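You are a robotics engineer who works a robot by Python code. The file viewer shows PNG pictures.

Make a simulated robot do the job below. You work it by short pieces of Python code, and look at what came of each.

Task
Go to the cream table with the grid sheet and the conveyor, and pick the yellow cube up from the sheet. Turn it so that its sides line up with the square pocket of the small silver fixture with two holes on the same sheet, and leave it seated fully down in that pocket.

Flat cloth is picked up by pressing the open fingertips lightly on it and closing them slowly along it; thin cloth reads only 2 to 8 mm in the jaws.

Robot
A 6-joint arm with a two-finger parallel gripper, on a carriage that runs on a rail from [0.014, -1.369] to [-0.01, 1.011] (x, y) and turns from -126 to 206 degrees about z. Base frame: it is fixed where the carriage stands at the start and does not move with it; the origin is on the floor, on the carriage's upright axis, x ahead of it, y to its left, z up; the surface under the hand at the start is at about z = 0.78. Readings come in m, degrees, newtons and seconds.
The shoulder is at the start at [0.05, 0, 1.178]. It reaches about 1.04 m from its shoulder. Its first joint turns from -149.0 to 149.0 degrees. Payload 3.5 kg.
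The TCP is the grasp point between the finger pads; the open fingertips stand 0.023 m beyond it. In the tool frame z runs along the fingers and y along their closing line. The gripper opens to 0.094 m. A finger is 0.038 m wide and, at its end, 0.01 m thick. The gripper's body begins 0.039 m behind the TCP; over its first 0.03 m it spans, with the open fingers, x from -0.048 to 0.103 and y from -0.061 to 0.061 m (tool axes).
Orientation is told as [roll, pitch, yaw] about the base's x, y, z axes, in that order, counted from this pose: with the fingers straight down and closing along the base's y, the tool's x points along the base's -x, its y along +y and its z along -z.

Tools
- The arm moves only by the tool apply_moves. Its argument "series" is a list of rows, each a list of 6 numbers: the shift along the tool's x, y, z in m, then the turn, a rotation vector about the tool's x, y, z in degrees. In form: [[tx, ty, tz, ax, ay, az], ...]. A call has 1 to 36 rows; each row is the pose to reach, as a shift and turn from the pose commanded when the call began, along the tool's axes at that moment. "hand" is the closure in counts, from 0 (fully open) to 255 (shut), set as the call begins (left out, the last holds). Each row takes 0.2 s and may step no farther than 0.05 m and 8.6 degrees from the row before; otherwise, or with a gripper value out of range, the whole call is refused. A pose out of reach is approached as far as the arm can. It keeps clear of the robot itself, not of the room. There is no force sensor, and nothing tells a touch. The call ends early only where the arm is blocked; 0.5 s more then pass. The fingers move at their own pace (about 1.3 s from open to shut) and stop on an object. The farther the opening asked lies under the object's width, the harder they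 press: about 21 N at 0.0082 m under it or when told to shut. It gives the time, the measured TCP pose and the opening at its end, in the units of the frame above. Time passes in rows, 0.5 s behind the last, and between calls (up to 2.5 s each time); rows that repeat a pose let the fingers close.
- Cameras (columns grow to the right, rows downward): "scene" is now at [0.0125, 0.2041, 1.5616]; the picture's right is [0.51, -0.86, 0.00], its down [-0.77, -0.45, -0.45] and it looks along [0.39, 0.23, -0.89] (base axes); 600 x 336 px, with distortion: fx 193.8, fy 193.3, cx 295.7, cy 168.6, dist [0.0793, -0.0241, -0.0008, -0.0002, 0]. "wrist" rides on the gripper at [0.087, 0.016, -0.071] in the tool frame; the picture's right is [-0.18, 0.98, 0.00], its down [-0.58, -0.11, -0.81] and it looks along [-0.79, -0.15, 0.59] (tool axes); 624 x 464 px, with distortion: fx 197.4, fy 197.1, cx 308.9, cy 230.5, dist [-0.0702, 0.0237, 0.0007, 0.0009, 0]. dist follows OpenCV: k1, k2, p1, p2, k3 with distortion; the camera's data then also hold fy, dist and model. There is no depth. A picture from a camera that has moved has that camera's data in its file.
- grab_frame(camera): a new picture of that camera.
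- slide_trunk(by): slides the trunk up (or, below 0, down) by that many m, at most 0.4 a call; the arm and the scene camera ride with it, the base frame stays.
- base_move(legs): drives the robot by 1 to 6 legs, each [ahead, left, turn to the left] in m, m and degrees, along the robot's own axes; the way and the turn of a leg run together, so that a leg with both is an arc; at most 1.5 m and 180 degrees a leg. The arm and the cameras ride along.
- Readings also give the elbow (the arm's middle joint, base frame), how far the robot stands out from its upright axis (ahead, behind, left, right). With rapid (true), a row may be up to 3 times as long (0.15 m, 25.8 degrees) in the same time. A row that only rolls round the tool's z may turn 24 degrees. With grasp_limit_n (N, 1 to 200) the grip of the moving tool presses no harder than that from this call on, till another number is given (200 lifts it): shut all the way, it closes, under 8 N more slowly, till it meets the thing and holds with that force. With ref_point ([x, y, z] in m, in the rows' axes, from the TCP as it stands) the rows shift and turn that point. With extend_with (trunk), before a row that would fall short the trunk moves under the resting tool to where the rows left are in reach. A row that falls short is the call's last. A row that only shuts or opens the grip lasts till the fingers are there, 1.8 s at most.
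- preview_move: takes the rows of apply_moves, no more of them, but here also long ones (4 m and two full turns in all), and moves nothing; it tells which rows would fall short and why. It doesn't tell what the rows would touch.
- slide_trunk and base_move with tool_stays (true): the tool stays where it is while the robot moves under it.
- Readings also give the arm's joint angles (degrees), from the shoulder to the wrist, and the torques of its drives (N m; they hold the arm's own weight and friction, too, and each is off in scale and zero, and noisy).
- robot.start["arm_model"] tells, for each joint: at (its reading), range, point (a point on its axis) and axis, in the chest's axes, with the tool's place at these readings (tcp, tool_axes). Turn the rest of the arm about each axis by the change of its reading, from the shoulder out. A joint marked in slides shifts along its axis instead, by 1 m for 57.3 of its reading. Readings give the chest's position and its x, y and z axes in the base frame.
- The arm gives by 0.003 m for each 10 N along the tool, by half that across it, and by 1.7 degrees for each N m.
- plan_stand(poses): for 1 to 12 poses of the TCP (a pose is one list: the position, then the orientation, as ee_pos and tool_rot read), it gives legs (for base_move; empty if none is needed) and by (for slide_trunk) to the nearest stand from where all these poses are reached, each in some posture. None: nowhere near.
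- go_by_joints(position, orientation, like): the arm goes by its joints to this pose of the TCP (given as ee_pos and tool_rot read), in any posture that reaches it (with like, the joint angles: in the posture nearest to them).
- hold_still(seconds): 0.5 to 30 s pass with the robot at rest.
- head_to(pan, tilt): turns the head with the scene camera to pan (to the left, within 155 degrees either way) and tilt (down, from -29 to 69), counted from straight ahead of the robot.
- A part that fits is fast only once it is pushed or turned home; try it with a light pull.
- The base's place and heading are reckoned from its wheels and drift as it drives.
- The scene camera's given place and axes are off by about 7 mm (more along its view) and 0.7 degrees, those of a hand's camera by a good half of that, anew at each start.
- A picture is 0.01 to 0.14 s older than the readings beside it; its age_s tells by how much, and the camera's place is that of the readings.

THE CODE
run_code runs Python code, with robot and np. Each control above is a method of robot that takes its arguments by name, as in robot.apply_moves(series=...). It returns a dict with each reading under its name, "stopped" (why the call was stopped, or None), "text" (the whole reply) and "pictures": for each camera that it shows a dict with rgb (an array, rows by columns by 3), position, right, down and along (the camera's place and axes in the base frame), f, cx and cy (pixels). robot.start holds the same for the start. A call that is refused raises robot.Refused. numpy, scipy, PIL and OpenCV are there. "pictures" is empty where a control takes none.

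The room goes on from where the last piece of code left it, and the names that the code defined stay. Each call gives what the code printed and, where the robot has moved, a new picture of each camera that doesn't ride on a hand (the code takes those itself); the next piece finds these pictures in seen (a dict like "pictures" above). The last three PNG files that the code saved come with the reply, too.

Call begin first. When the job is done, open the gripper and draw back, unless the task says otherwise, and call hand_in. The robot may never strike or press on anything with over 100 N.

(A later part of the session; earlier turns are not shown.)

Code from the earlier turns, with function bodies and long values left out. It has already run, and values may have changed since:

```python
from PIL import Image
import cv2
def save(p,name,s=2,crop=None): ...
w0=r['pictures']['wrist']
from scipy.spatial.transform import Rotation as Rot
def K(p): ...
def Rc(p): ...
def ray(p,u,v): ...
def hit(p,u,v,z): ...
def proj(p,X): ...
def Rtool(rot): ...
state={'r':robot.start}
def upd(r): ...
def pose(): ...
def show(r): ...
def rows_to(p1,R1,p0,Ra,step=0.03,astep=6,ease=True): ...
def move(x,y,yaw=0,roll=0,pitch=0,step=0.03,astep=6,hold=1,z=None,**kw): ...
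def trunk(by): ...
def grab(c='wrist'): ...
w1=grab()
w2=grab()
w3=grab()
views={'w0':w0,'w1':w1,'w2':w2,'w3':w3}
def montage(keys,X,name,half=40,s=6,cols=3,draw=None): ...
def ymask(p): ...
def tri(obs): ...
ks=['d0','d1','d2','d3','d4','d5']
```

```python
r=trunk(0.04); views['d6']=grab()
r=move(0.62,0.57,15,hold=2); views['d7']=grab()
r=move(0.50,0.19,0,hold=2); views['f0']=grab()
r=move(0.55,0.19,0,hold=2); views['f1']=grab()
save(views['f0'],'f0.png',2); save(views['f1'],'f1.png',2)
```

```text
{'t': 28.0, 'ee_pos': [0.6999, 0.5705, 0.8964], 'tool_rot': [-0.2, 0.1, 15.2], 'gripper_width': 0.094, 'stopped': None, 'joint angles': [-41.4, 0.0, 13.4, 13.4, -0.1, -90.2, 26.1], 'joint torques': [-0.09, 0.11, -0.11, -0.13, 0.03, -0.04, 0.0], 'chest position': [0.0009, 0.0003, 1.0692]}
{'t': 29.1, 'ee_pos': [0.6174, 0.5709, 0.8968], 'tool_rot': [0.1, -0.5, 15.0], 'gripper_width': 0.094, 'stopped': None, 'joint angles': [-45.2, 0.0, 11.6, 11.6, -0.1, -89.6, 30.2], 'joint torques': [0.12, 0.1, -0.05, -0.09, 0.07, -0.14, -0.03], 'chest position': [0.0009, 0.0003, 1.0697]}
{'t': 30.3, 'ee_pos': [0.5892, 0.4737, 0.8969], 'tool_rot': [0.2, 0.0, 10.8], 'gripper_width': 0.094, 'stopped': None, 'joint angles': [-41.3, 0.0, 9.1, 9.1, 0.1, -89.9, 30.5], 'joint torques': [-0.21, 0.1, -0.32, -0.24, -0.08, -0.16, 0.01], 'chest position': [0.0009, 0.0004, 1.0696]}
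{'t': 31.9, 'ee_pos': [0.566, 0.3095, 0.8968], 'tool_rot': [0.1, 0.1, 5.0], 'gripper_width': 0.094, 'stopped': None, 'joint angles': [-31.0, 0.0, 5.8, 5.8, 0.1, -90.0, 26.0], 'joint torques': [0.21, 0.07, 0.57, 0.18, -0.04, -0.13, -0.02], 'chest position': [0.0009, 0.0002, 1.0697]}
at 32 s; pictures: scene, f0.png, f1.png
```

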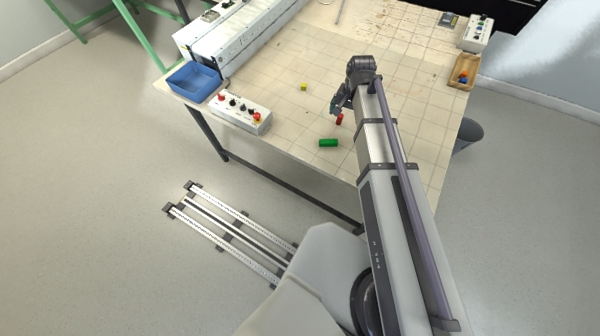

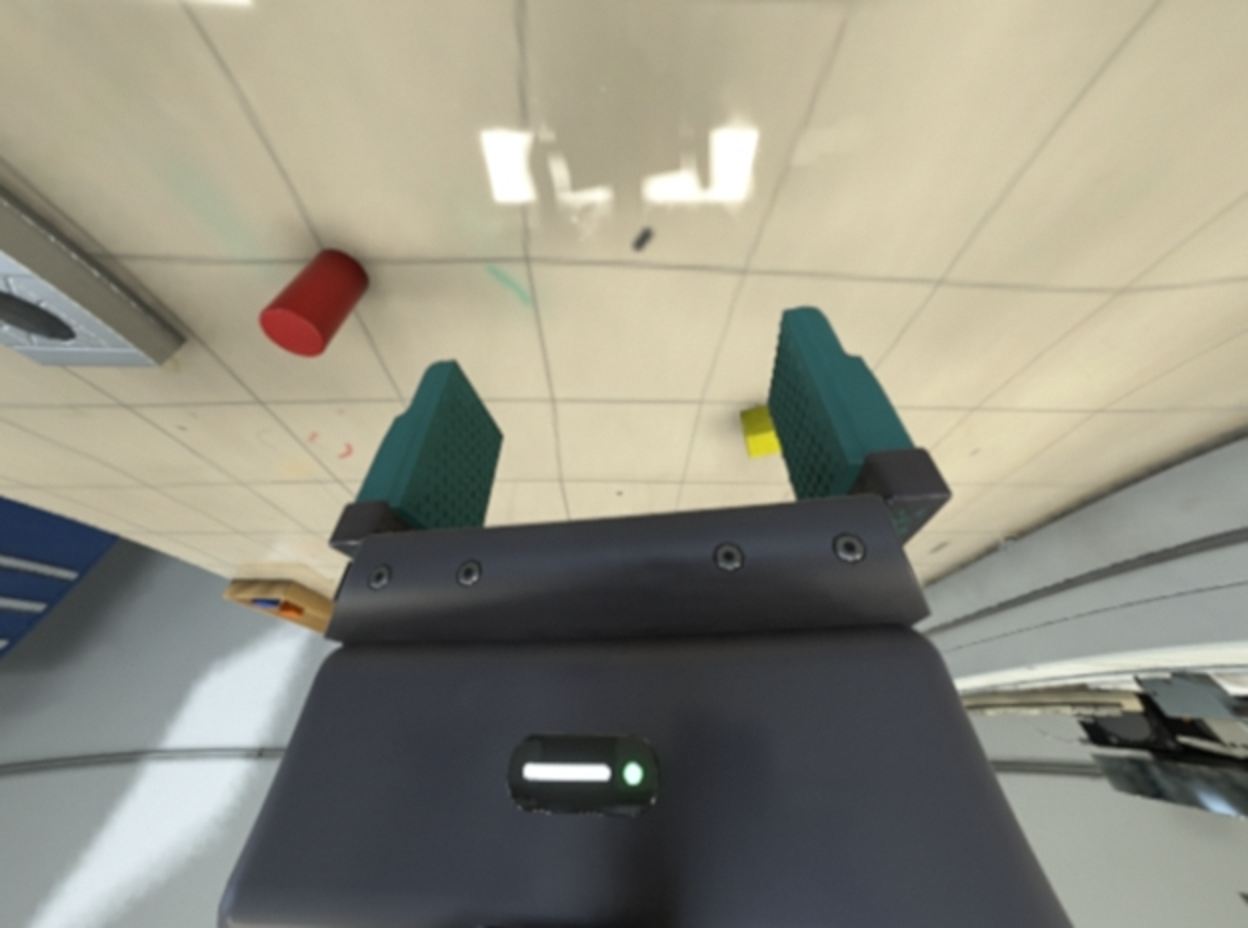

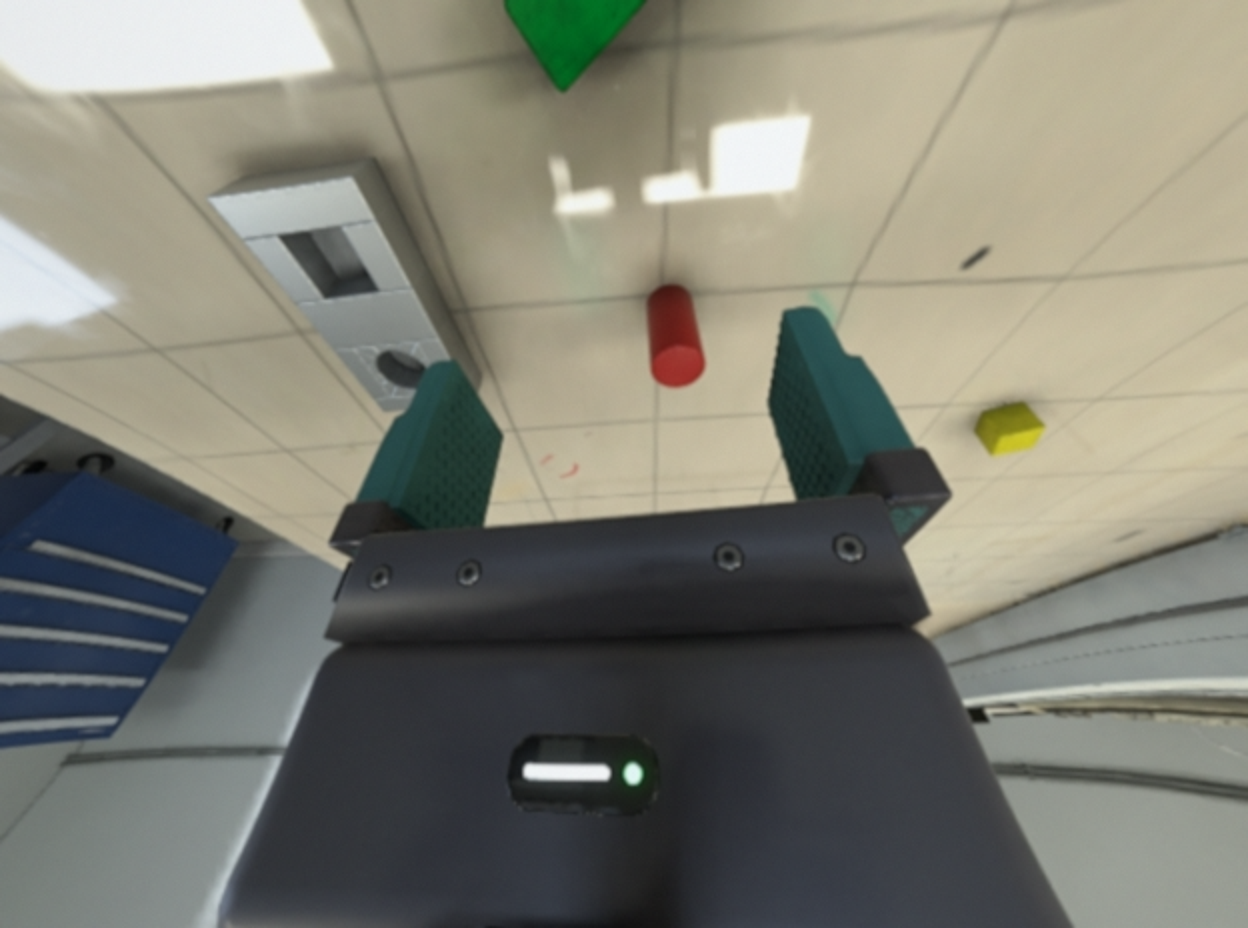

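```python
print(r['text']); print(r.keys())
```

```text
t: 31.9
ee_pos: [0.566, 0.3095, 0.8968]
tool_rot: [0.1, 0.1, 5.0]
gripper_width: 0.094
joint angles: [-31.0, 0.0, 5.8, 5.8, 0.1, -90.0, 26.0]
joint torques: [0.21, 0.07, 0.57, 0.18, -0.04, -0.13, -0.02]
elbow: [0.4803, 0.2577, 1.0705]
out of reach, approached as far as the arm can: row 6 (row 6: the arm can't take that pose from this posture; short by 0.01 m and 0.0 degrees)
joints allow a turn about the tool's z of: [140.0, -190.0]
trunk travel left (down, up): [-0.593, 0.377]
robot x, y, heading: [-0.0002, -0.0004, -0.3]
stands out: [0.618, 0.218, 1.223, 1.58]
chest position: [0.0009, 0.0002, 1.0697]
chest axes: [[1.0, 0.0, 0.0], [0.0, 1.0, 0.0], [0.0, 0.0, 1.0]]
head pan, tilt: [30.6, 63.0]
dict_keys(['stopped', 'text', 't', 'ee_pos', 'tool_rot', 'gripper_width', 'joint angles', 'joint torques', 'elbow', 'out of reach, approached as far as the arm can', "joints allow a turn about the tool's z of", 'trunk travel left (down, up)', 'robot x, y, heading', 'stands out', 'chest position', 'chest axes', 'head pan, tilt', 'pictures'])
at 32 s; pictures: none, as the robot has not moved
```

```python
for row in ([0,0,0,0,0,0],[0,0,0.03,0,0,0],[0,0,-0.03,0,0,0],[0,0.1,0.03,0,0,0],[0,-0.1,0.03,0,0,0],[0.1,0,0.03,0,0,0],[-0.1,0,0.03,0,0,0]):
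    print(row,robot.preview_move(series=[row])['text'][:140])
p0,Ra=pose()
rows=rows_to([0.55,0.19,p0[2]],Rtool([0,0,0]),p0,Ra,0.03,6)
print(np.round(rows,4)); print(robot.preview_move(series=rows)['text'])
```

```text
[0, 0, 0, 0, 0, 0] every row is in reach
[0, 0, 0.03, 0, 0, 0] would fall short: row 1 (row 1: the arm can't take that pose from this posture; short by 0.029 m and 0.0 degrees; no clear posture reaches t
[0, 0, -0.03, 0, 0, 0] would fall short: row 1 (row 1: the arm can't take that pose from this posture; short by 0.031 m and 0.0 degrees; no clear posture reaches t
[0, 0.1, 0.03, 0, 0, 0] would fall short: row 1 (row 1: the arm can't take that pose from this posture; short by 0.1 m and 0.0 degrees; no clear posture reaches the
[0, -0.1, 0.03, 0, 0, 0] would fall short: row 1 (row 1: the arm can't take that pose from this posture; short by 0.1 m and 0.0 degrees; no clear posture reaches the
[0.1, 0, 0.03, 0, 0, 0] would fall short: row 1 (row 1: the arm can't take that pose from this posture; short by 0.1 m and 0.0 degrees; no clear posture reaches the
[-0.1, 0, 0.03, 0, 0, 0] would fall short: row 1 (row 1: the arm can't take that pose from this posture; short by 0.101 m and 0.0 degrees; no clear posture reaches t
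[[ 5.3000e-03 -2.3500e-02 -0.0000e+00  1.9100e-02 -2.0900e-02  1.0000e+00]
 [ 1.0500e-02 -4.7100e-02 -1.0000e-04  3.8200e-02 -4.1700e-02  2.0000e+00]
 [ 1.5800e-02 -7.0600e-02 -1.0000e-04  5.7300e-02 -6.2600e-02  2.9999e+00]
 [ 2.1100e-02 -9.4100e-02 -1.0000e-04  7.6500e-02 -8.3400e-02  3.9999e+00]
 [ 2.6400e-02 -1.1770e-01 -2.0000e-04  9.5600e-02 -1.0430e-01  4.9999e+00]]
every row is in reach
at 32 s; pictures: scene
```

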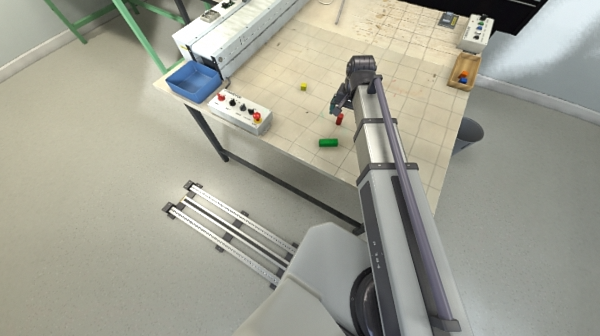

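```python
for dz in np.arange(-0.004,0.0051,0.0005):
    print(round(dz,4),robot.preview_move(series=[[0,-0.03,float(dz),0,0,0]])['text'][:120])
```

```text
-0.004 would fall short: row 1 (row 1: the arm can't take that pose from this posture; short by 0.021 m and 0.0 degrees; no cle
-0.0035 would fall short: row 1 (row 1: the arm can't take that pose from this posture; short by 0.021 m and 0.0 degrees; no cle
-0.003 would fall short: row 1 (row 1: the arm can't take that pose from this posture; short by 0.011 m and 0.0 degrees; no cle
-0.0025 would fall short: row 1 (row 1: the arm can't take that pose from this posture; short by 0.011 m and 0.0 degrees; no cle
-0.002 would fall short: row 1 (row 1: the arm can't take that pose from this posture; short by 0.01 m and 0.0 degrees; no clea
-0.0015 every row is in reach
-0.001 every row is in reach
-0.0005 every row is in reach
0.0 every row is in reach
0.0005 every row is in reach
0.001 every row is in reach
0.0015 every row is in reach
0.002 every row is in reach
0.0025 every row is in reach
0.003 every row is in reach
0.0035 would fall short: row 1 (row 1: the arm can't take that pose from this posture; short by 0.01 m and 0.0 degrees; no clea
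0.004 would fall short: row 1 (row 1: the arm can't take that pose from this posture; short by 0.011 m and 0.0 degrees; no cle
0.0045 would fall short: row 1 (row 1: the arm can't take that pose from this posture; short by 0.019 m and 0.0 degrees; no cle
0.005 would fall short: row 1 (row 1: the arm can't take that pose from this posture; short by 0.021 m and 0.0 degrees; no cle
at 32 s; pictures: scene
```

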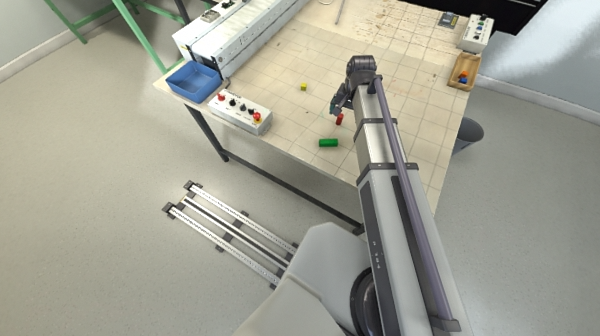

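```python
r=upd(robot.go_by_joints(position=[0.545,0.19,0.8973],orientation=[0,0,0])); print(r['text'])
def band(dx=0,dy=0):
    ok=[dz for dz in np.arange(-0.006,0.0061,0.0005) if 'every row' in robot.preview_move(series=[[dx,dy,float(dz),0,0,0]])['text']]
    return (round(min(ok),4),round(max(ok),4)) if ok else None
print(band(0,0.02),band(0,0.3),band(0,-0.3),band(-0.25,0))
views['f2']=grab(); save(views['f2'],'f0.png',2)
```

```text
t: 32.9
ee_pos: [0.5448, 0.1892, 0.896]
tool_rot: [0.2, 0.1, 0.0]
gripper_width: 0.094
joint angles: [-20.9, 0.0, 3.7, 3.7, 0.3, -90.0, 20.9]
joint torques: [-0.21, 0.09, -0.01, -0.08, -0.04, -0.14, 0.03]
elbow: [0.4523, 0.1542, 1.0687]
trunk travel left (down, up): [-0.593, 0.377]
robot x, y, heading: [-0.0002, -0.0004, -0.3]
stands out: [0.593, 0.218, 1.223, 1.58]
chest position: [0.0009, 0.0003, 1.0696]
chest axes: [[1.0, 0.0001, 0.0], [-0.0001, 1.0, -0.0001], [0.0, 0.0001, 1.0]]
head pan, tilt: [30.6, 63.0]
(np.float64(-0.002), np.float64(0.0025)) (np.float64(-0.0035), np.float64(0.001)) (np.float64(-0.0035), np.float64(0.001)) (np.float64(-0.0035), np.float64(0.0005))
at 33 s; pictures: scene, f0.png
```

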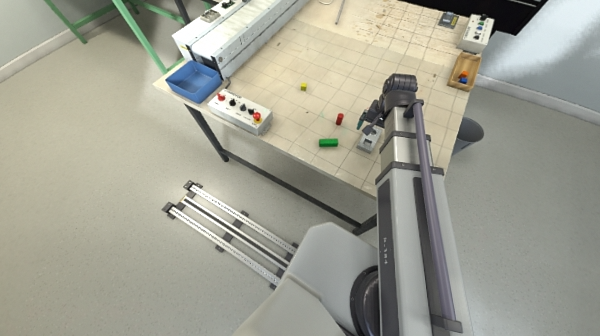

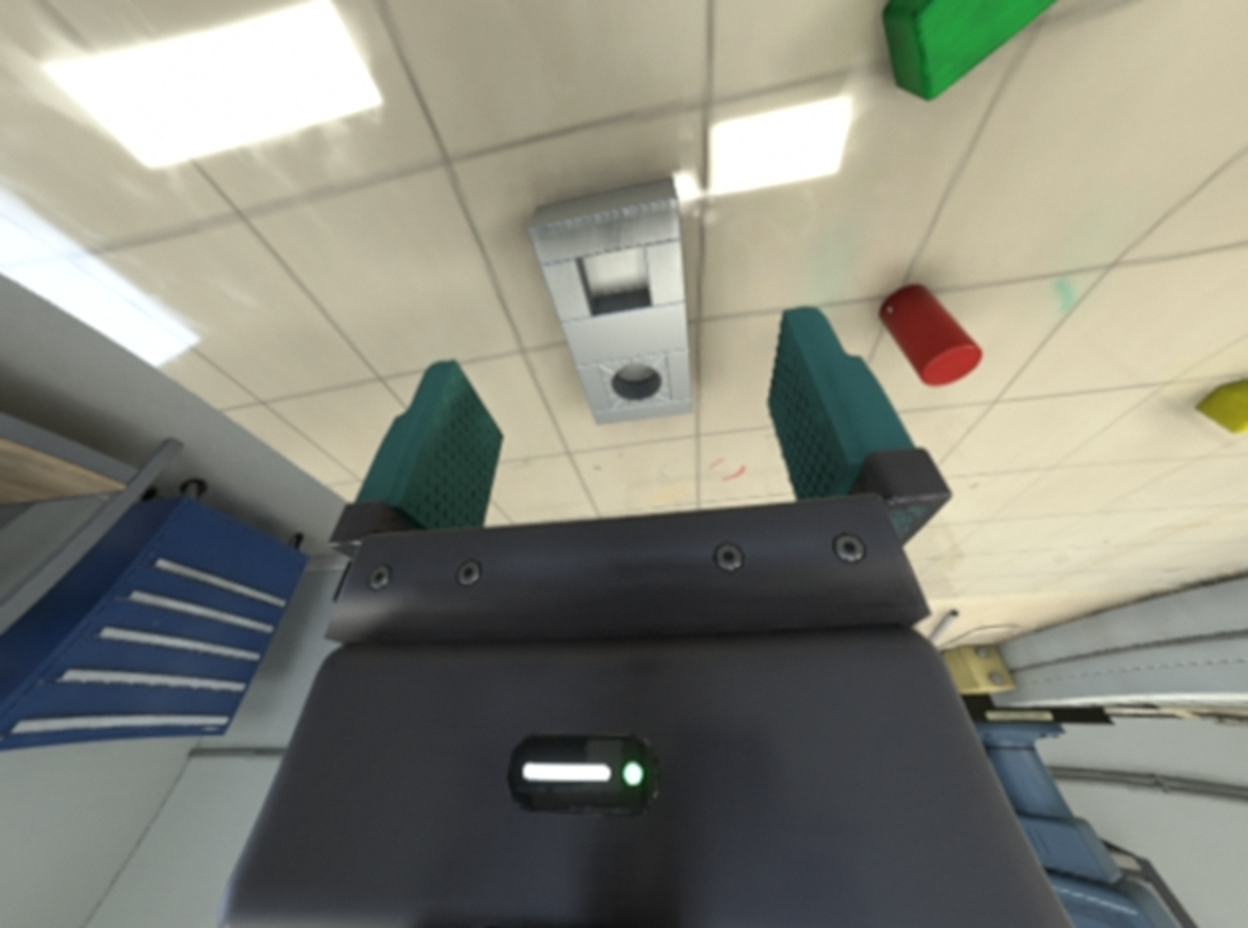

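```python
cmd={'x':0.545,'y':0.19,'yaw':0.0}
def mv(x=None,y=None,yaw=None,step=0.025,astep=7,hold=2,quiet=False,**kw):
    x=cmd['x'] if x is None else x; y=cmd['y'] if y is None else y; yaw=cmd['yaw'] if yaw is None else yaw
    Ra=Rtool([0,0,cmd['yaw']]); d=Ra.T@np.array([x-cmd['x'],y-cmd['y'],0]); a=-(yaw-cmd['yaw'])
    n=int(max(1,np.ceil(np.linalg.norm(d)/step),np.ceil(abs(a)/astep)))
    rows=[[float(d[0]*i/n),float(d[1]*i/n),0.,0.,0.,float(a*i/n)] for i in range(1,n+1)]
    rows+=[rows[-1]]*hold
    r=upd(robot.apply_moves(series=rows,**kw))
    cmd.update(x=x,y=y,yaw=yaw)
    if not quiet: show(r)
    if 'out of reach' in r['text'] or r['stopped']: print('!!!',r['text']); raise RuntimeError('short')
    return r
def G(k):
    p=grab(); p['cmd']=dict(cmd); p['chest']=state['r']['chest position']; views[k]=p; return p
views['f2']['cmd']=dict(cmd)
trunk(-0.035); G('f3')
mv(0.55,0.19,45); G('f4')
mv(0.55,0.19,90); G('f5')
mv(0.57,0.19,0); G('f6')
mv(0.55,0.19,-45); G('f7')
mv(0.55,0.19,-90); G('f8')
montage(['f3','f4','f5','f6','f7','f8'],[0.547,0.188,0.80],'m.png',half=60,s=4)
```

```text
{'t': 33.8, 'ee_pos': [0.5441, 0.1913, 0.8609], 'tool_rot': [0.1, 0.1, 0.1], 'gripper_width': 0.094, 'stopped': None, 'joint angles': [-20.9, 0.0, 3.7, 3.7, 0.2, -90.1, 21.0], 'joint torques': [0.06, 0.11, -0.12, -0.03, 0.04, -0.04, 0.0], 'chest position': [-0.0004, 0.0002, 1.0332]}
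{'t': 35.7, 'ee_pos': [0.5518, 0.1904, 0.8619], 'tool_rot': [0.2, 0.1, 45.2], 'gripper_width': 0.094, 'stopped': None, 'joint angles': [-20.7, 0.0, 3.9, 3.9, 0.2, -90.2, -24.5], 'joint torques': [0.36, 0.06, 0.0, -0.1, -0.02, -0.02, 0.03], 'chest position': [-0.0004, 0.0002, 1.0336]}
{'t': 37.6, 'ee_pos': [0.5512, 0.188, 0.8613], 'tool_rot': [0.0, -0.2, 89.9], 'gripper_width': 0.094, 'stopped': None, 'joint angles': [-20.6, 0.0, 3.9, 3.9, 0.2, -90.0, -69.3], 'joint torques': [-0.36, 0.09, 0.59, 0.21, -0.04, -0.02, 0.02], 'chest position': [-0.0004, 0.0002, 1.0336]}
{'t': 40.7, 'ee_pos': [0.57, 0.1895, 0.8608], 'tool_rot': [-0.1, -0.1, -0.1], 'gripper_width': 0.094, 'stopped': None, 'joint angles': [-20.0, 0.0, 4.4, 4.4, -0.1, -90.0, 20.1], 'joint torques': [0.05, 0.1, 0.13, 0.0, 0.08, 0.01, -0.03], 'chest position': [-0.0004, 0.0002, 1.0336]}
{'t': 42.6, 'ee_pos': [0.5503, 0.1899, 0.8608], 'tool_rot': [-0.2, -0.2, -45.0], 'gripper_width': 0.094, 'stopped': None, 'joint angles': [-20.9, 0.0, 3.9, 3.9, -0.2, -90.1, 65.8], 'joint torques': [0.23, 0.04, -0.07, 0.15, 0.06, -0.02, -0.03], 'chest position': [-0.0004, 0.0002, 1.0336]}
{'t': 44.5, 'ee_pos': [0.5514, 0.1889, 0.8614], 'tool_rot': [0.1, 0.0, -89.9], 'gripper_width': 0.094, 'stopped': None, 'joint angles': [-20.7, 0.0, 3.9, 3.9, -0.1, -89.9, 110.7], 'joint torques': [0.05, 0.1, -0.12, 0.04, 0.05, 0.0, -0.04], 'chest position': [-0.0004, 0.0002, 1.0336]}
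at 45 s; pictures: scene, m.png
```

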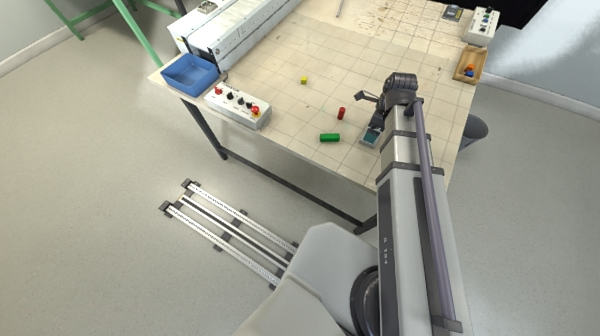

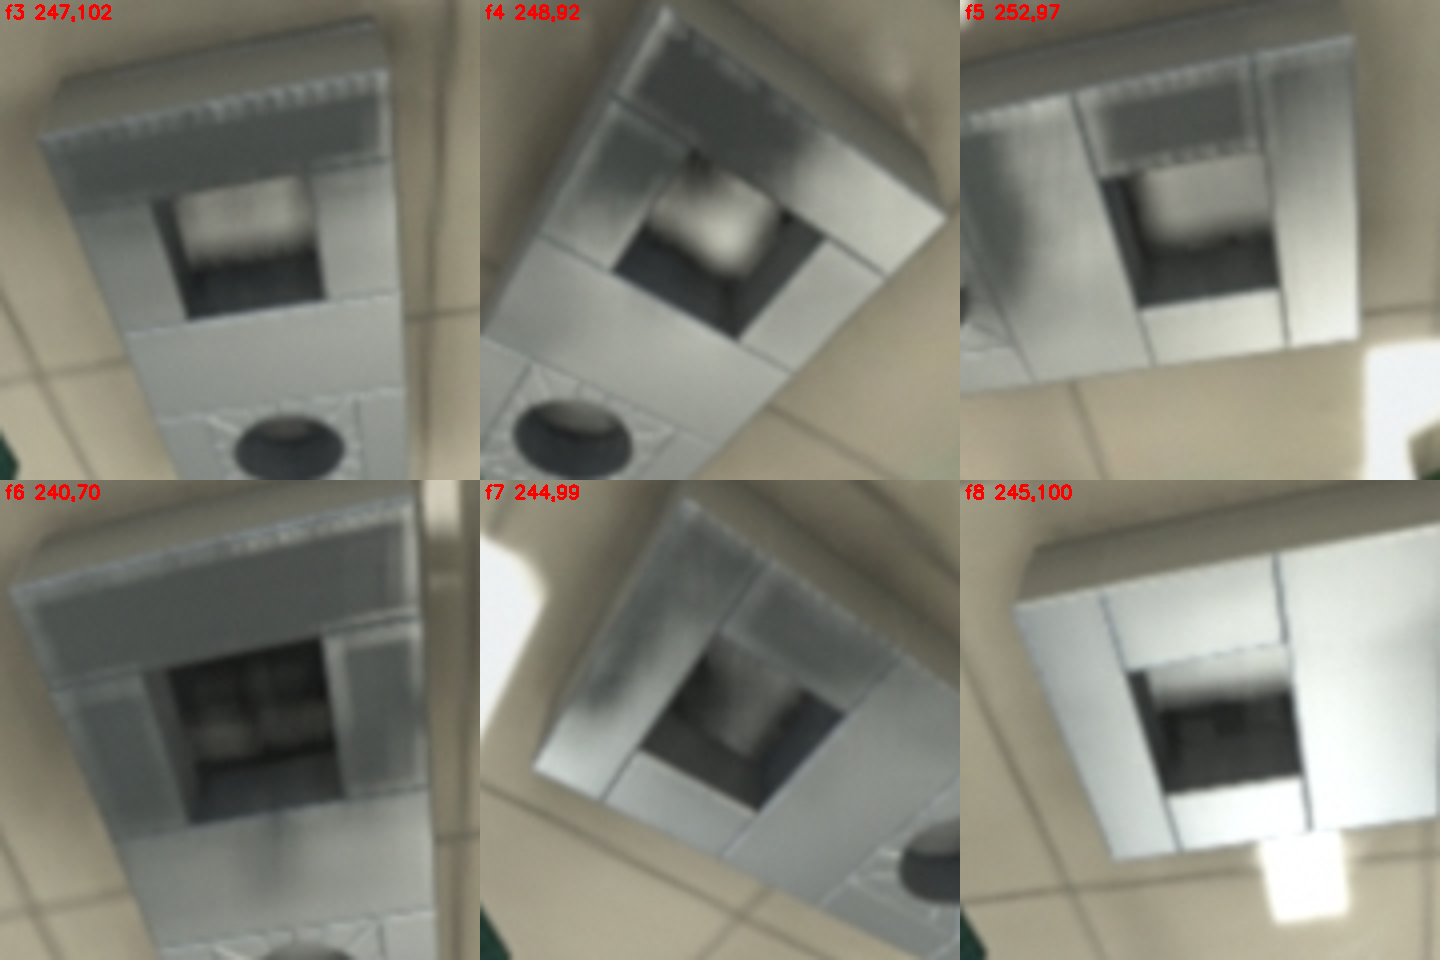

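```python
from scipy.optimize import least_squares
from scipy.spatial import ConvexHull
from scipy import ndimage as ndi
tiles={'f3':(0,0,247,102),'f4':(480,0,248,92),'f5':(960,0,252,97),'f6':(0,480,240,70),'f7':(480,480,244,99),'f8':(960,480,245,100)}
ann={'f3':dict(A=(151,203),B=(308,173),C=(325,298),D=(187,321),OA=(40,138),OB=(386,70)),
'f4':dict(A=(693,148),B=(825,238),C=(738,338),D=(612,270),OA=(665,5),OB=(946,217)),
'f5':dict(A=(1263,152),D=(1101,180),C=(1142,309),B=(1279,289),OA=(1353,36),OB=(1358,338)),
'f6':dict(A=(142,672),B=(325,637),C=(343,799),D=(188,824),OA=(12,590),OB=(412,503)),
'f7':dict(B=(722,630),C=(845,714),D=(758,810),A=(638,749),OB=(686,499),OA=(534,767)),
'f8':dict(B=(1127,671),C=(1286,644),D=(1302,776),A=(1168,797),OB=(1015,606),OA=(1115,859))}
fobs={k:{n:np.array([tiles[k][2]+(x-tiles[k][0]+.5)/4-.5,tiles[k][3]+(y-tiles[k][1]+.5)/4-.5]) for n,(x,y) in a.items()} for k,a in ann.items()}
for n in ['A','B','C','D','OA','OB']:
    X,res=tri([(views[k],fobs[k][n]) for k in fobs]); print(n,X.round(4),np.abs(res).max())
# camera in tool frame, per view
for k in ['w0','d0','d2','d4','f3','f4','f5','f6','f7','f8']:
    p=views[k]
    if 'ee' not in p: continue
    Rt=Rtool(p['rot']); print(k,(Rt.T@(p['position']-p['ee'])).round(4),Rot.from_matrix(Rt.T@Rc(p)).as_rotvec(degrees=True).round(2))
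```

```text
A [0.5354 0.1729 0.7995] 1.9
B [0.5353 0.2026 0.7995] 1.8
C [0.5638 0.2024 0.7996] 1.6
D [0.5642 0.1729 0.7993] 1.4
OA [0.5195 0.1571 0.7991] 2.5
OB [0.5195 0.2177 0.7996] 1.6
d0 [ 0.0865  0.017  -0.072 ] [-38.83 -46.74  92.3 ]
d2 [ 0.0875  0.0169 -0.0724] [-38.75 -46.62  92.37]
d4 [ 0.0857  0.0153 -0.0717] [-38.83 -46.73  92.23]
f3 [ 0.0866  0.0153 -0.0724] [-38.71 -46.85  92.54]
f4 [ 0.087   0.0172 -0.0722] [-38.75 -46.72  92.27]
f5 [ 0.0863  0.0172 -0.0716] [-38.85 -46.71  92.31]
f6 [ 0.0877  0.0164 -0.0731] [-38.87 -46.71  92.27]
f7 [ 0.0877  0.0159 -0.0721] [-38.73 -46.71  92.28]
f8 [ 0.0865  0.0147 -0.0706] [-38.9  -46.81  92.32]
at 45 s; pictures: none, as the robot has not moved
```

```python
allk=[k for k in views if 'ee' in views[k]]
tc0=np.mean([Rtool(views[k]['rot']).T@(views[k]['position']-views[k]['ee']) for k in allk],0)
Rc0=Rot.from_matrix([Rtool(views[k]['rot']).T@Rc(views[k]) for k in allk]).mean().as_matrix()
print(tc0)
def toolpose(p):
    U,_,Vt=np.linalg.svd(Rc(p)); Rt2=(U@Vt)@Rc0.T; Rt1=Rtool(p['rot'])
    Rt=Rot.from_matrix([Rt1,Rt2]).mean().as_matrix()
    return 0.5*(p['ee']+p['position']-Rt2@tc0),Rt
def outline(p,seed=None):
    # sub-pixel outline of the yellow cube, on the luminance-free ratio
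    a=p['rgb'].astype(float); m,c=ymask(p); m=ndi.binary_fill_holes(m)
    y=(a[...,0]+a[...,1])/2-a[...,2]; B=a[...,2]
    cs=max(cv2.findContours(m.astype(np.uint8),cv2.RETR_EXTERNAL,cv2.CHAIN_APPROX_NONE)[0],key=len)[:,0].astype(float)
    sm=ndi.gaussian_filter1d(cs,2,axis=0,mode='wrap'); t=np.roll(sm,-1,0)-np.roll(sm,1,0); n=np.c_[t[:,1],-t[:,0]]; n/=np.linalg.norm(n,axis=1)[:,None]
    if np.mean(np.sum(n*(sm-c),1))<0: n=-n
    s=np.arange(-3.5,3.51,0.25); out=[]
    for q,nn in zip(sm,n):
        pts=q+s[:,None]*nn; v=ndi.map_coordinates(B,[pts[:,1],pts[:,0]],order=1)
        lo,hi=v[:3].mean(),v[-3:].mean()
        if hi-lo<25: continue
        i=np.argmax(v>(lo+hi)/2)
        if i==0: continue
        f=((lo+hi)/2-v[i-1])/(v[i]-v[i-1]); out.append(q+(s[i-1]+f*0.25)*nn)
    return np.array(out)
def camof(p,pt,Rt,cal):
    R=Rt@Rc0@Rot.from_rotvec(cal[3:6]).as_matrix(); q=dict(p); q['position']=pt+Rt@(tc0+cal[:3]); q['right'],q['down'],q['along']=R.T; return q
sg=np.array([[i,j,k] for i in(-1,1) for j in(-1,1) for k in(-1,1)])/2
def cubepts(c,R,s): return c+(sg*s)@R.T
def sil_res(q,P,pts):
    uv=proj(q,P); h=ConvexHull(uv); return (pts@h.equations[:,:2].T+h.equations[:,2]).max(1)
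ck=['w1x']*0+['c2','c3','c4','c5','d0','d1','d2','d3','d4','d5','d6','d7']
outl={k:outline(views[k]) for k in ck}
fk=list(fobs)
keys=ck+fk; tp={k:toolpose(views[k]) for k in keys}
def Rz(a): return Rot.from_euler('z',a).as_matrix()
def fixpts(f):
    x,y,z,a,s,ox,oy=f
    L=dict(A=(-s/2,-s/2),B=(-s/2,s/2),C=(s/2,s/2),D=(s/2,-s/2),OA=(-ox,-oy),OB=(-ox,oy))
    return {n:np.array([x,y,z])+Rz(a)@np.array([*v,0]) for n,v in L.items()}
def unpack(x):
    cal=x[:6]; cu=x[6:11]; f=x[11:18]; d=x[18:].reshape(-1,6)
    cams={k:camof(views[k],tp[k][0]+d[i,:3],Rot.from_rotvec(d[i,3:]).as_matrix()@tp[k][1],cal) for i,k in enumerate(keys)}
    return cal,cu,f,d,cams
def res(x):
    cal,cu,f,d,cams=unpack(x); o=[cal[:3]/0.004,cal[3:]/np.radians(0.4),(d[:,:3]/0.0006).ravel(),(d[:,3:]/np.radians(0.07)).ravel()]
    P=cubepts(cu[:3],Rz(cu[3]),cu[4])
    for k in ck: o.append(sil_res(cams[k],P,outl[k])/0.3/np.sqrt(len(outl[k])/12))
    F=fixpts(f)
    for k in fk:
        for n,uv in fobs[k].items(): o.append((proj(cams[k],F[n])[0]-uv)/0.5)
    return np.concatenate(o)
x0=np.r_[np.zeros(6),0.705,0.575,0.79,np.radians(25),0.025,0.5497,0.1877,0.7995,0,0.029,0.03,0.03,np.zeros(6*len(keys))]
sol=least_squares(res,x0,x_scale=0.001,loss='soft_l1',f_scale=2)
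cal,cu,f,d,cams=unpack(sol.x)
sd=np.sqrt(np.diag(np.linalg.inv(sol.jac.T@sol.jac)))
print('cost',sol.cost,len(sol.fun)); print('cal',cal[:3].round(4),np.degrees(cal[3:]).round(2),sd[:6].round(4))
print('cube',cu.round(4),np.degrees(cu[3]),sd[6:11].round(4)); print('fix',f.round(4),np.degrees(f[3]),sd[11:18].round(4))
print((d[:,:3]*1000).round(1))
```

```text
[ 0.08689144  0.01674735 -0.07179151]
cost 82.43925893601701 1781
cal [-0.0006 -0.0006 -0.0002] [-0.86 -0.15 -0.1 ] [0.0007 0.0006 0.004  0.0032 0.0038 0.0034]
cube [0.7057 0.5735 0.7944 0.3525 0.0241] 20.196224941093387 [0.0003 0.0003 0.0041 0.0053 0.0002]
fix [5.502e-01 1.871e-01 8.044e-01 5.000e-04 2.850e-02 2.950e-02 2.940e-02] 0.02968418928245927 [0.0003 0.0003 0.0041 0.0051 0.0003 0.0003 0.0003]
[[-0.8  0.3  0.7]
 [-0.  -0.4 -0. ]
 [ 0.6  0.1 -1.2]
 [ 0.2  0.1 -0.3]
 [-0.  -0.4  0.4]
 [ 0.3 -0.1 -0.1]
 [ 0.1 -0.2 -0.1]
 [ 0.3  0.3  0.4]
 [-0.1  0.3 -0.1]
 [-0.  -0.3  0.2]
 [-0.3  0.5 -0.1]
 [-0.3 -0.1  0. ]
 [ 0.6 -0.4  0.2]
 [-0.2 -0.3 -0.3]
 [ 0.4  0.5  0. ]
 [-0.5 -0.3  0.3]
 [-0.2 -0.   0. ]
 [-0.1  0.6 -0.3]]
at 45 s; pictures: none, as the robot has not moved
```

```python
F=fixpts(f)
def drawf(k,a,T):
    q=cams[k]
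    for n in ['A','B','C','D','OA','OB']:
        for i,dd in enumerate([0,0.005,0.010,0.015,0.020,0.025]):
            u,v=T(proj(q,F[n]-[0,0,dd])[0]); cv2.circle(a,(int(round(u)),int(round(v))),2,[(255,0,0),(255,255,0),(0,255,0),(0,255,255),(0,0,255),(255,0,255)][i],-1)
montage(['f3','f4','f5','f6','f7','f8'],[0.547,0.188,0.80],'m.png',half=40,s=6,draw=drawf)
montage(['f3','f4','f5','f6','f7','f8'],[0.535,0.188,0.80],'m2.png',half=60,s=4,draw=drawf)
def drawt(k,a,T):
    q=cams[k]; pt,Rt=tp[k]
    for sy in(-1,1):
        for (x,y,z) in[(0.019,0.047,0.023),(-0.019,0.047,0.023),(0.019,0.057,0.023),(0.019,0.047,0.013),(0.019,0.047,0),(-0.019,0.047,0),(0,0.047,0.023)]:
            u,v=T(proj(q,pt+Rt@[x,sy*y,z])[0]); cv2.circle(a,(int(round(u)),int(round(v))),3,(255,0,0),-1)
a=np.array(Image.fromarray(views['d2']['rgb']).crop((160,130,480,290)).resize((1600,800),Image.BICUBIC)); drawt('d2',a,lambda uv:(uv-[160,130]+.5)*5-.5); Image.fromarray(a).save('t.png')
```

```text
at 45 s; pictures: m.png, m2.png, t.png
```

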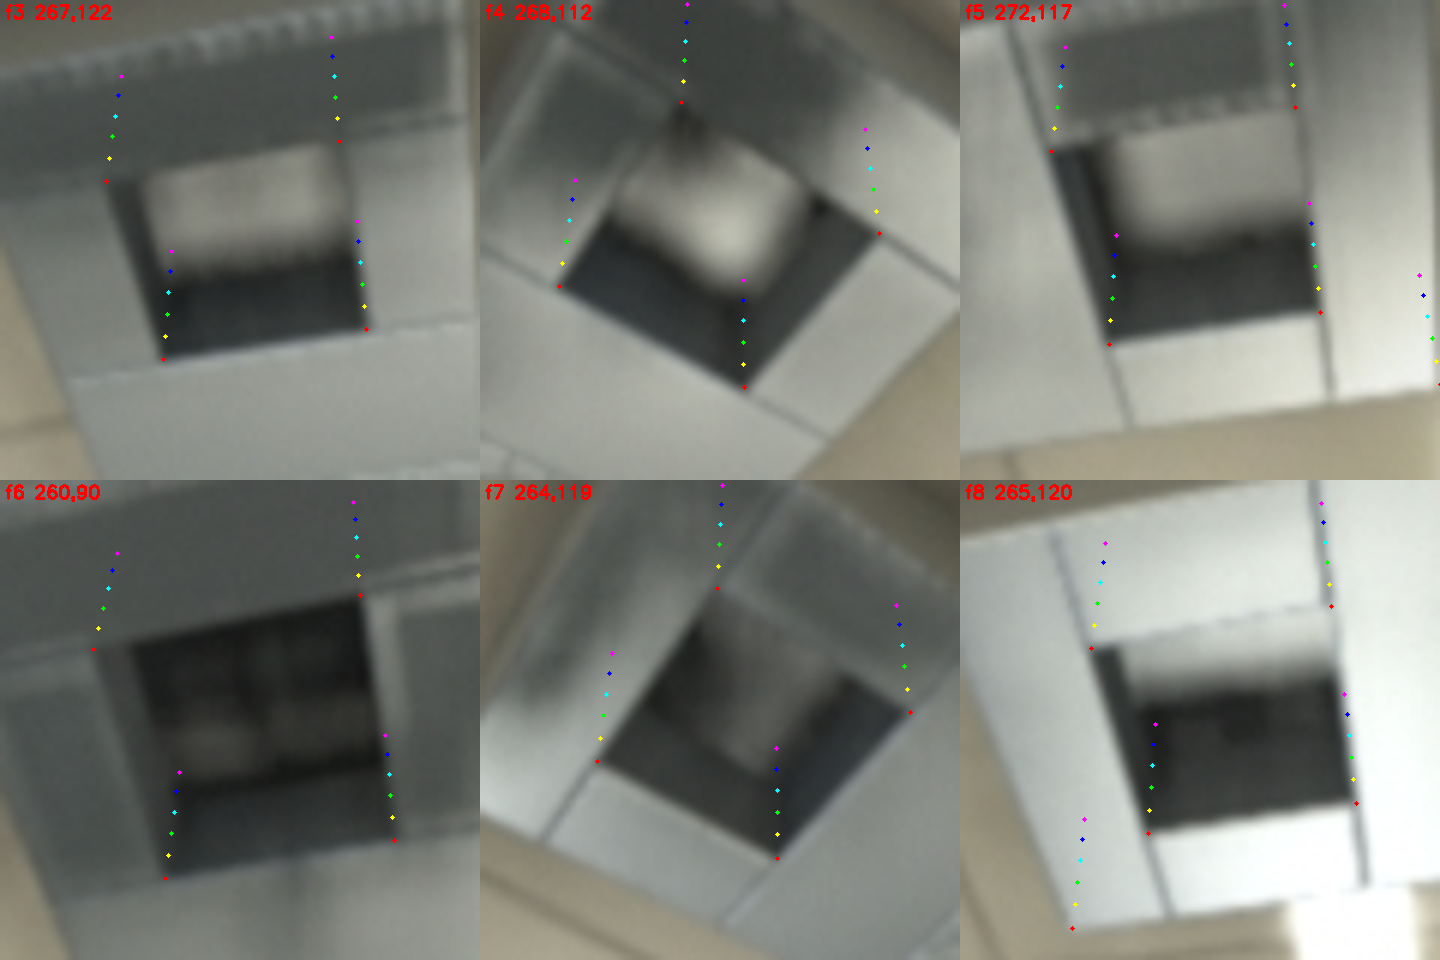

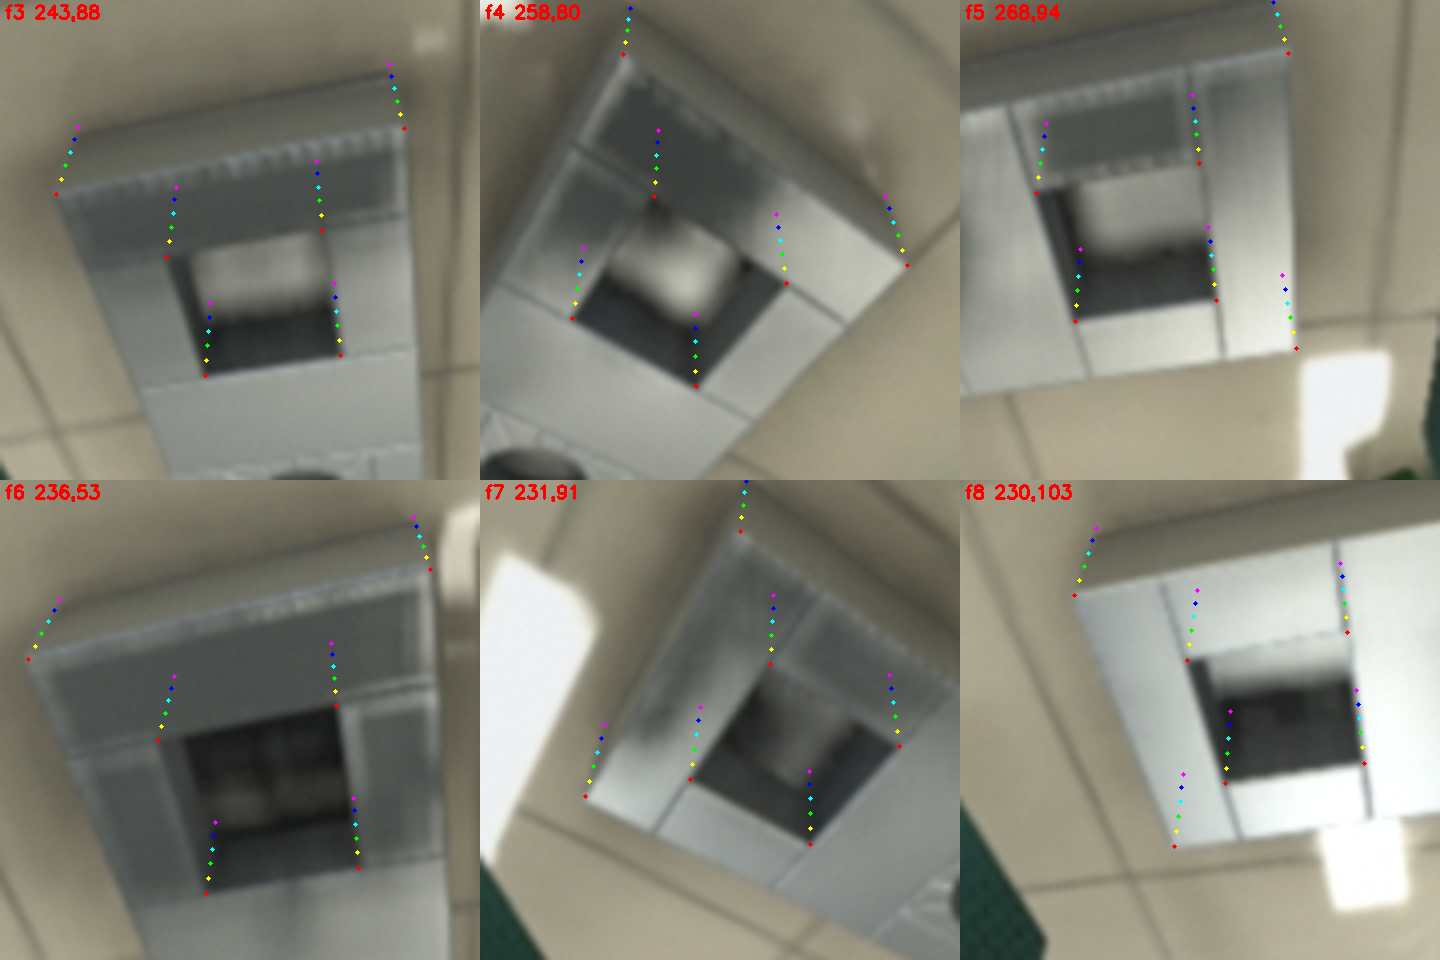

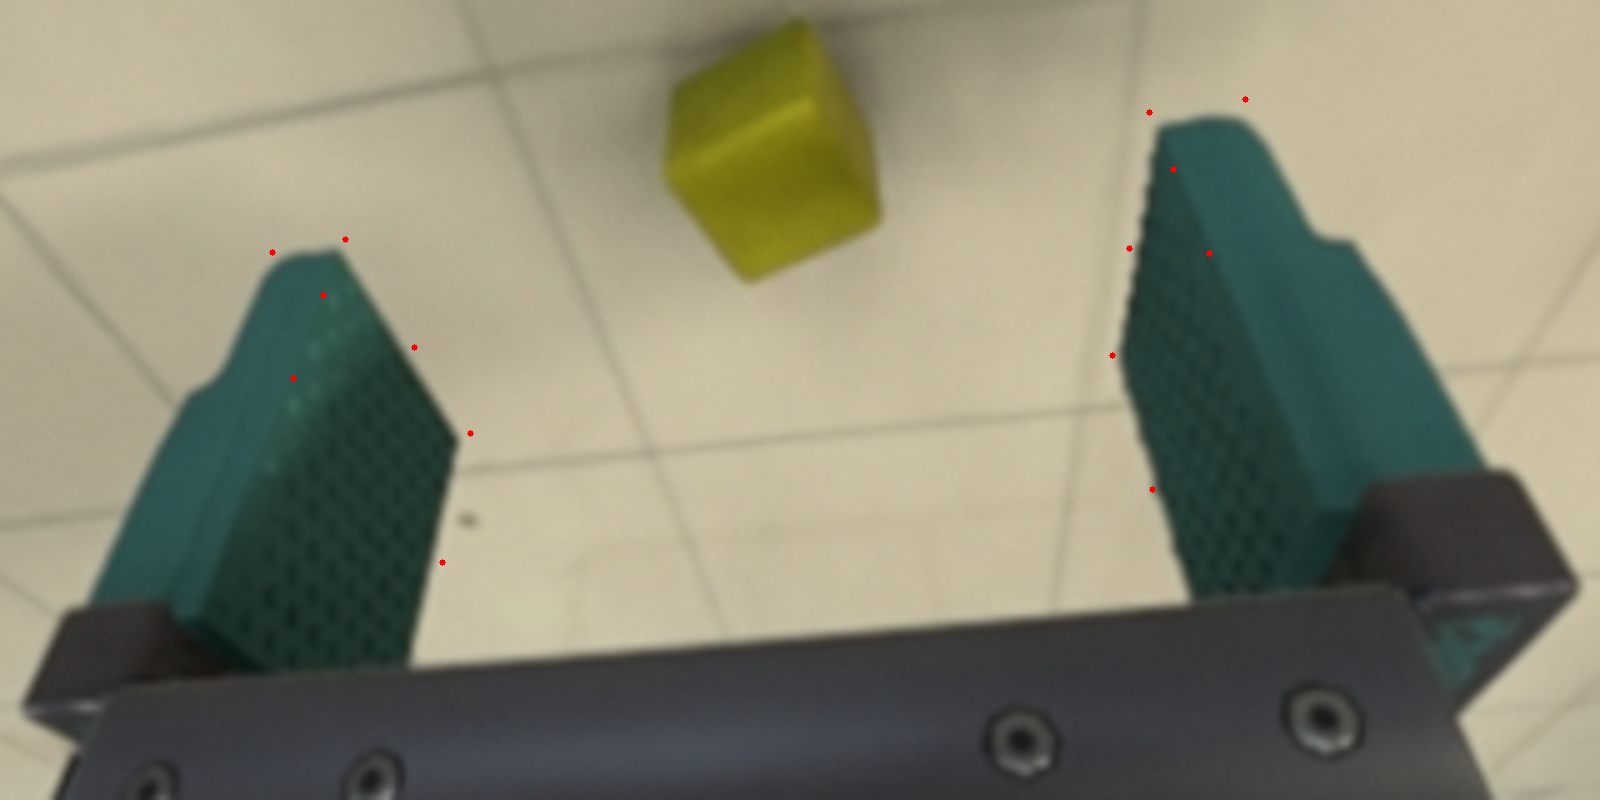

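```python
fing=[((0.019,-0.047,0.023),(340,249)),((-0.019,-0.047,0.023),(459,440)),((0.019,0.047,0.023),(1159,125)),((-0.019,0.047,0.023),(1120,355))]
fing=[(np.array(X),(np.array(u)+.5)/5-.5+[160,130]) for X,u in fing]
def res2(x):
    q=camof(views['d2'],np.zeros(3),np.eye(3),x[:6])
    return np.r_[res(x),np.concatenate([(proj(q,X)[0]-u)/0.7 for X,u in fing])]
sol=least_squares(res2,sol.x,x_scale=0.001,loss='soft_l1',f_scale=2)
cal,cu,f,d,cams=unpack(sol.x)
sd=np.sqrt(np.diag(np.linalg.inv(sol.jac.T@sol.jac)))
print('cost',sol.cost,sol.fun[-8:].round(1)); print('cal',cal[:3].round(4),np.degrees(cal[3:]).round(2),sd[:6].round(4))
print('cube',cu.round(4),np.degrees(cu[3]),sd[6:11].round(4)); print('fix',f.round(4),np.degrees(f[3]),sd[11:18].round(4))
mv(0.55,0.19,0,quiet=True)
trunk(0.05)
mv(0.7057,0.5735,20.2); G('e0')
trunk(-0.055); G('e1')
def fitcube(k,size=None,z=None):
    p=views[k]; q=camof(p,*toolpose(p),cal); pts=outline(p)
    s=least_squares(lambda x:sil_res(q,cubepts(np.array([x[0],x[1],cu[2]]),Rz(x[2]),cu[4]),pts),[cu[0],cu[1],cu[3]],x_scale=0.001,loss='soft_l1',f_scale=0.5)
    print(k,s.x[:2].round(4),np.degrees(s.x[2]).round(1),'rms',s.fun.std().round(2),'tool',toolpose(p)[0].round(4)); return s.x
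fitcube('e0');fitcube('e1'); save(views['e1'],'w.png',2)
```

```text
cost 90.02757067594894 [-0.4 -0.4  2.   0.7 -1.2 -1.3 -1.1  2.6]
cal [-0.0011 -0.001   0.002 ] [-0.89 -0.08 -0.1 ] [0.0005 0.0005 0.0005 0.0031 0.0035 0.0029]
cube [0.7056 0.5734 0.7931 0.3534 0.024 ] 20.247748578051155 [0.0003 0.0002 0.0006 0.0048 0.0001]
fix [0.5502 0.1871 0.8031 0.0013 0.0283 0.0293 0.0292] 0.07675082889190173 [0.0003 0.0003 0.0007 0.0045 0.0002 0.0002 0.0002]
{'t': 48.6, 'ee_pos': [0.5497, 0.1897, 0.913], 'tool_rot': [-0.2, 0.0, 0.2], 'gripper_width': 0.094, 'stopped': None, 'joint angles': [-20.8, 0.0, 3.9, 3.9, 0.0, -90.1, 20.7], 'joint torques': [0.0, 0.08, 0.12, -0.04, 0.03, -0.04, 0.01], 'chest position': [-0.0008, -0.0005, 1.0841]}
{'t': 52.6, 'ee_pos': [0.7037, 0.5715, 0.911], 'tool_rot': [-0.3, 0.1, 20.0], 'gripper_width': 0.094, 'stopped': None, 'joint angles': [-41.2, 0.0, 13.5, 13.5, -0.1, -90.2, 21.2], 'joint torques': [0.0, 0.05, 0.21, 0.03, 0.12, 0.06, 0.01], 'chest position': [0.0013, 0.0001, 1.0833]}
{'t': 53.8, 'ee_pos': [0.7044, 0.5723, 0.8567], 'tool_rot': [-0.3, 0.1, 20.0], 'gripper_width': 0.094, 'stopped': None, 'joint angles': [-41.2, 0.0, 13.5, 13.5, -0.1, -90.2, 21.2], 'joint torques': [-0.02, 0.1, -0.02, -0.11, 0.04, -0.04, 0.0], 'chest position': [0.0006, 0.0004, 1.0277]}
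e0 [0.706  0.5729] 21.3 rms 0.32 tool [0.7043 0.572  0.9113]
e1 [0.7051 0.5734] 20.9 rms 0.27 tool [0.7042 0.5726 0.8565]
at 54 s; pictures: scene, w.png
```

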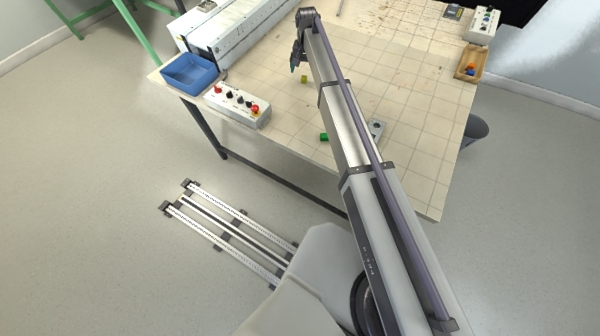

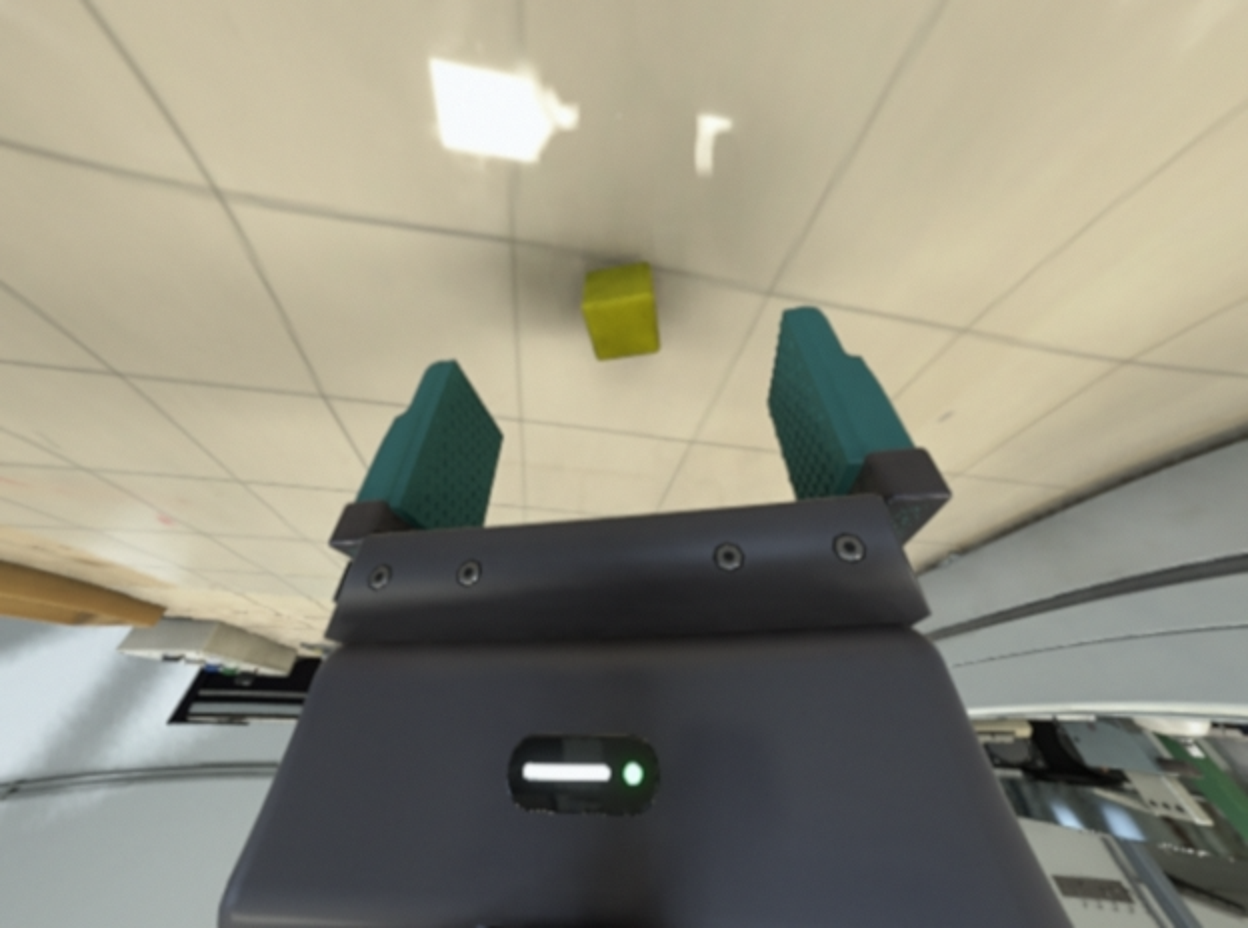

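```python
mv(0.7066,0.5743,20.7,hand=110,hold=4)
trunk(-0.0365); G('e2'); fitcube('e2'); save(views['e2'],'w.png',5,(200,120,440,290))
def fitcube3(k,tilt=False,s=None):
    p=views[k]; q=camof(p,np.zeros(3),np.eye(3),cal); pts=outline(p)
    sol=least_squares(lambda x:sil_res(q,cubepts(x[:3],Rz(x[3]),s or cu[4]),pts),[0,0,0.03,0],x_scale=0.001,loss='soft_l1',f_scale=0.5)
    print(k,'in tool frame',sol.x[:3].round(4),np.degrees(sol.x[3]).round(1),'rms',sol.fun.std().round(2)); return sol.x
fitcube3('e2')
```

```text
{'t': 54.9, 'ee_pos': [0.7072, 0.573, 0.8569], 'tool_rot': [-0.2, 0.2, 20.5], 'gripper_width': 0.0538, 'stopped': None, 'joint angles': [-41.1, 0.0, 13.5, 13.5, -0.1, -90.2, 20.6], 'joint torques': [0.04, 0.08, 0.39, 0.16, 0.03, -0.04, 0.0], 'chest position': [0.0006, 0.0004, 1.0276]}
{'t': 55.8, 'ee_pos': [0.7065, 0.5726, 0.8196], 'tool_rot': [-0.2, 0.2, 20.5], 'gripper_width': 0.0538, 'stopped': None, 'joint angles': [-41.1, 0.0, 13.5, 13.5, -0.1, -90.2, 20.6], 'joint torques': [0.08, 0.1, 0.21, 0.09, 0.04, -0.06, 0.0], 'chest position': [-0.001, -0.001, 0.9919]}
e2 [0.7043 0.5737] 21.1 rms 0.42 tool [0.7068 0.573  0.8192]
e2 in tool frame [0.0017 0.0015 0.0267] -0.7 rms 0.43
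at 56 s; pictures: scene, w.png
```

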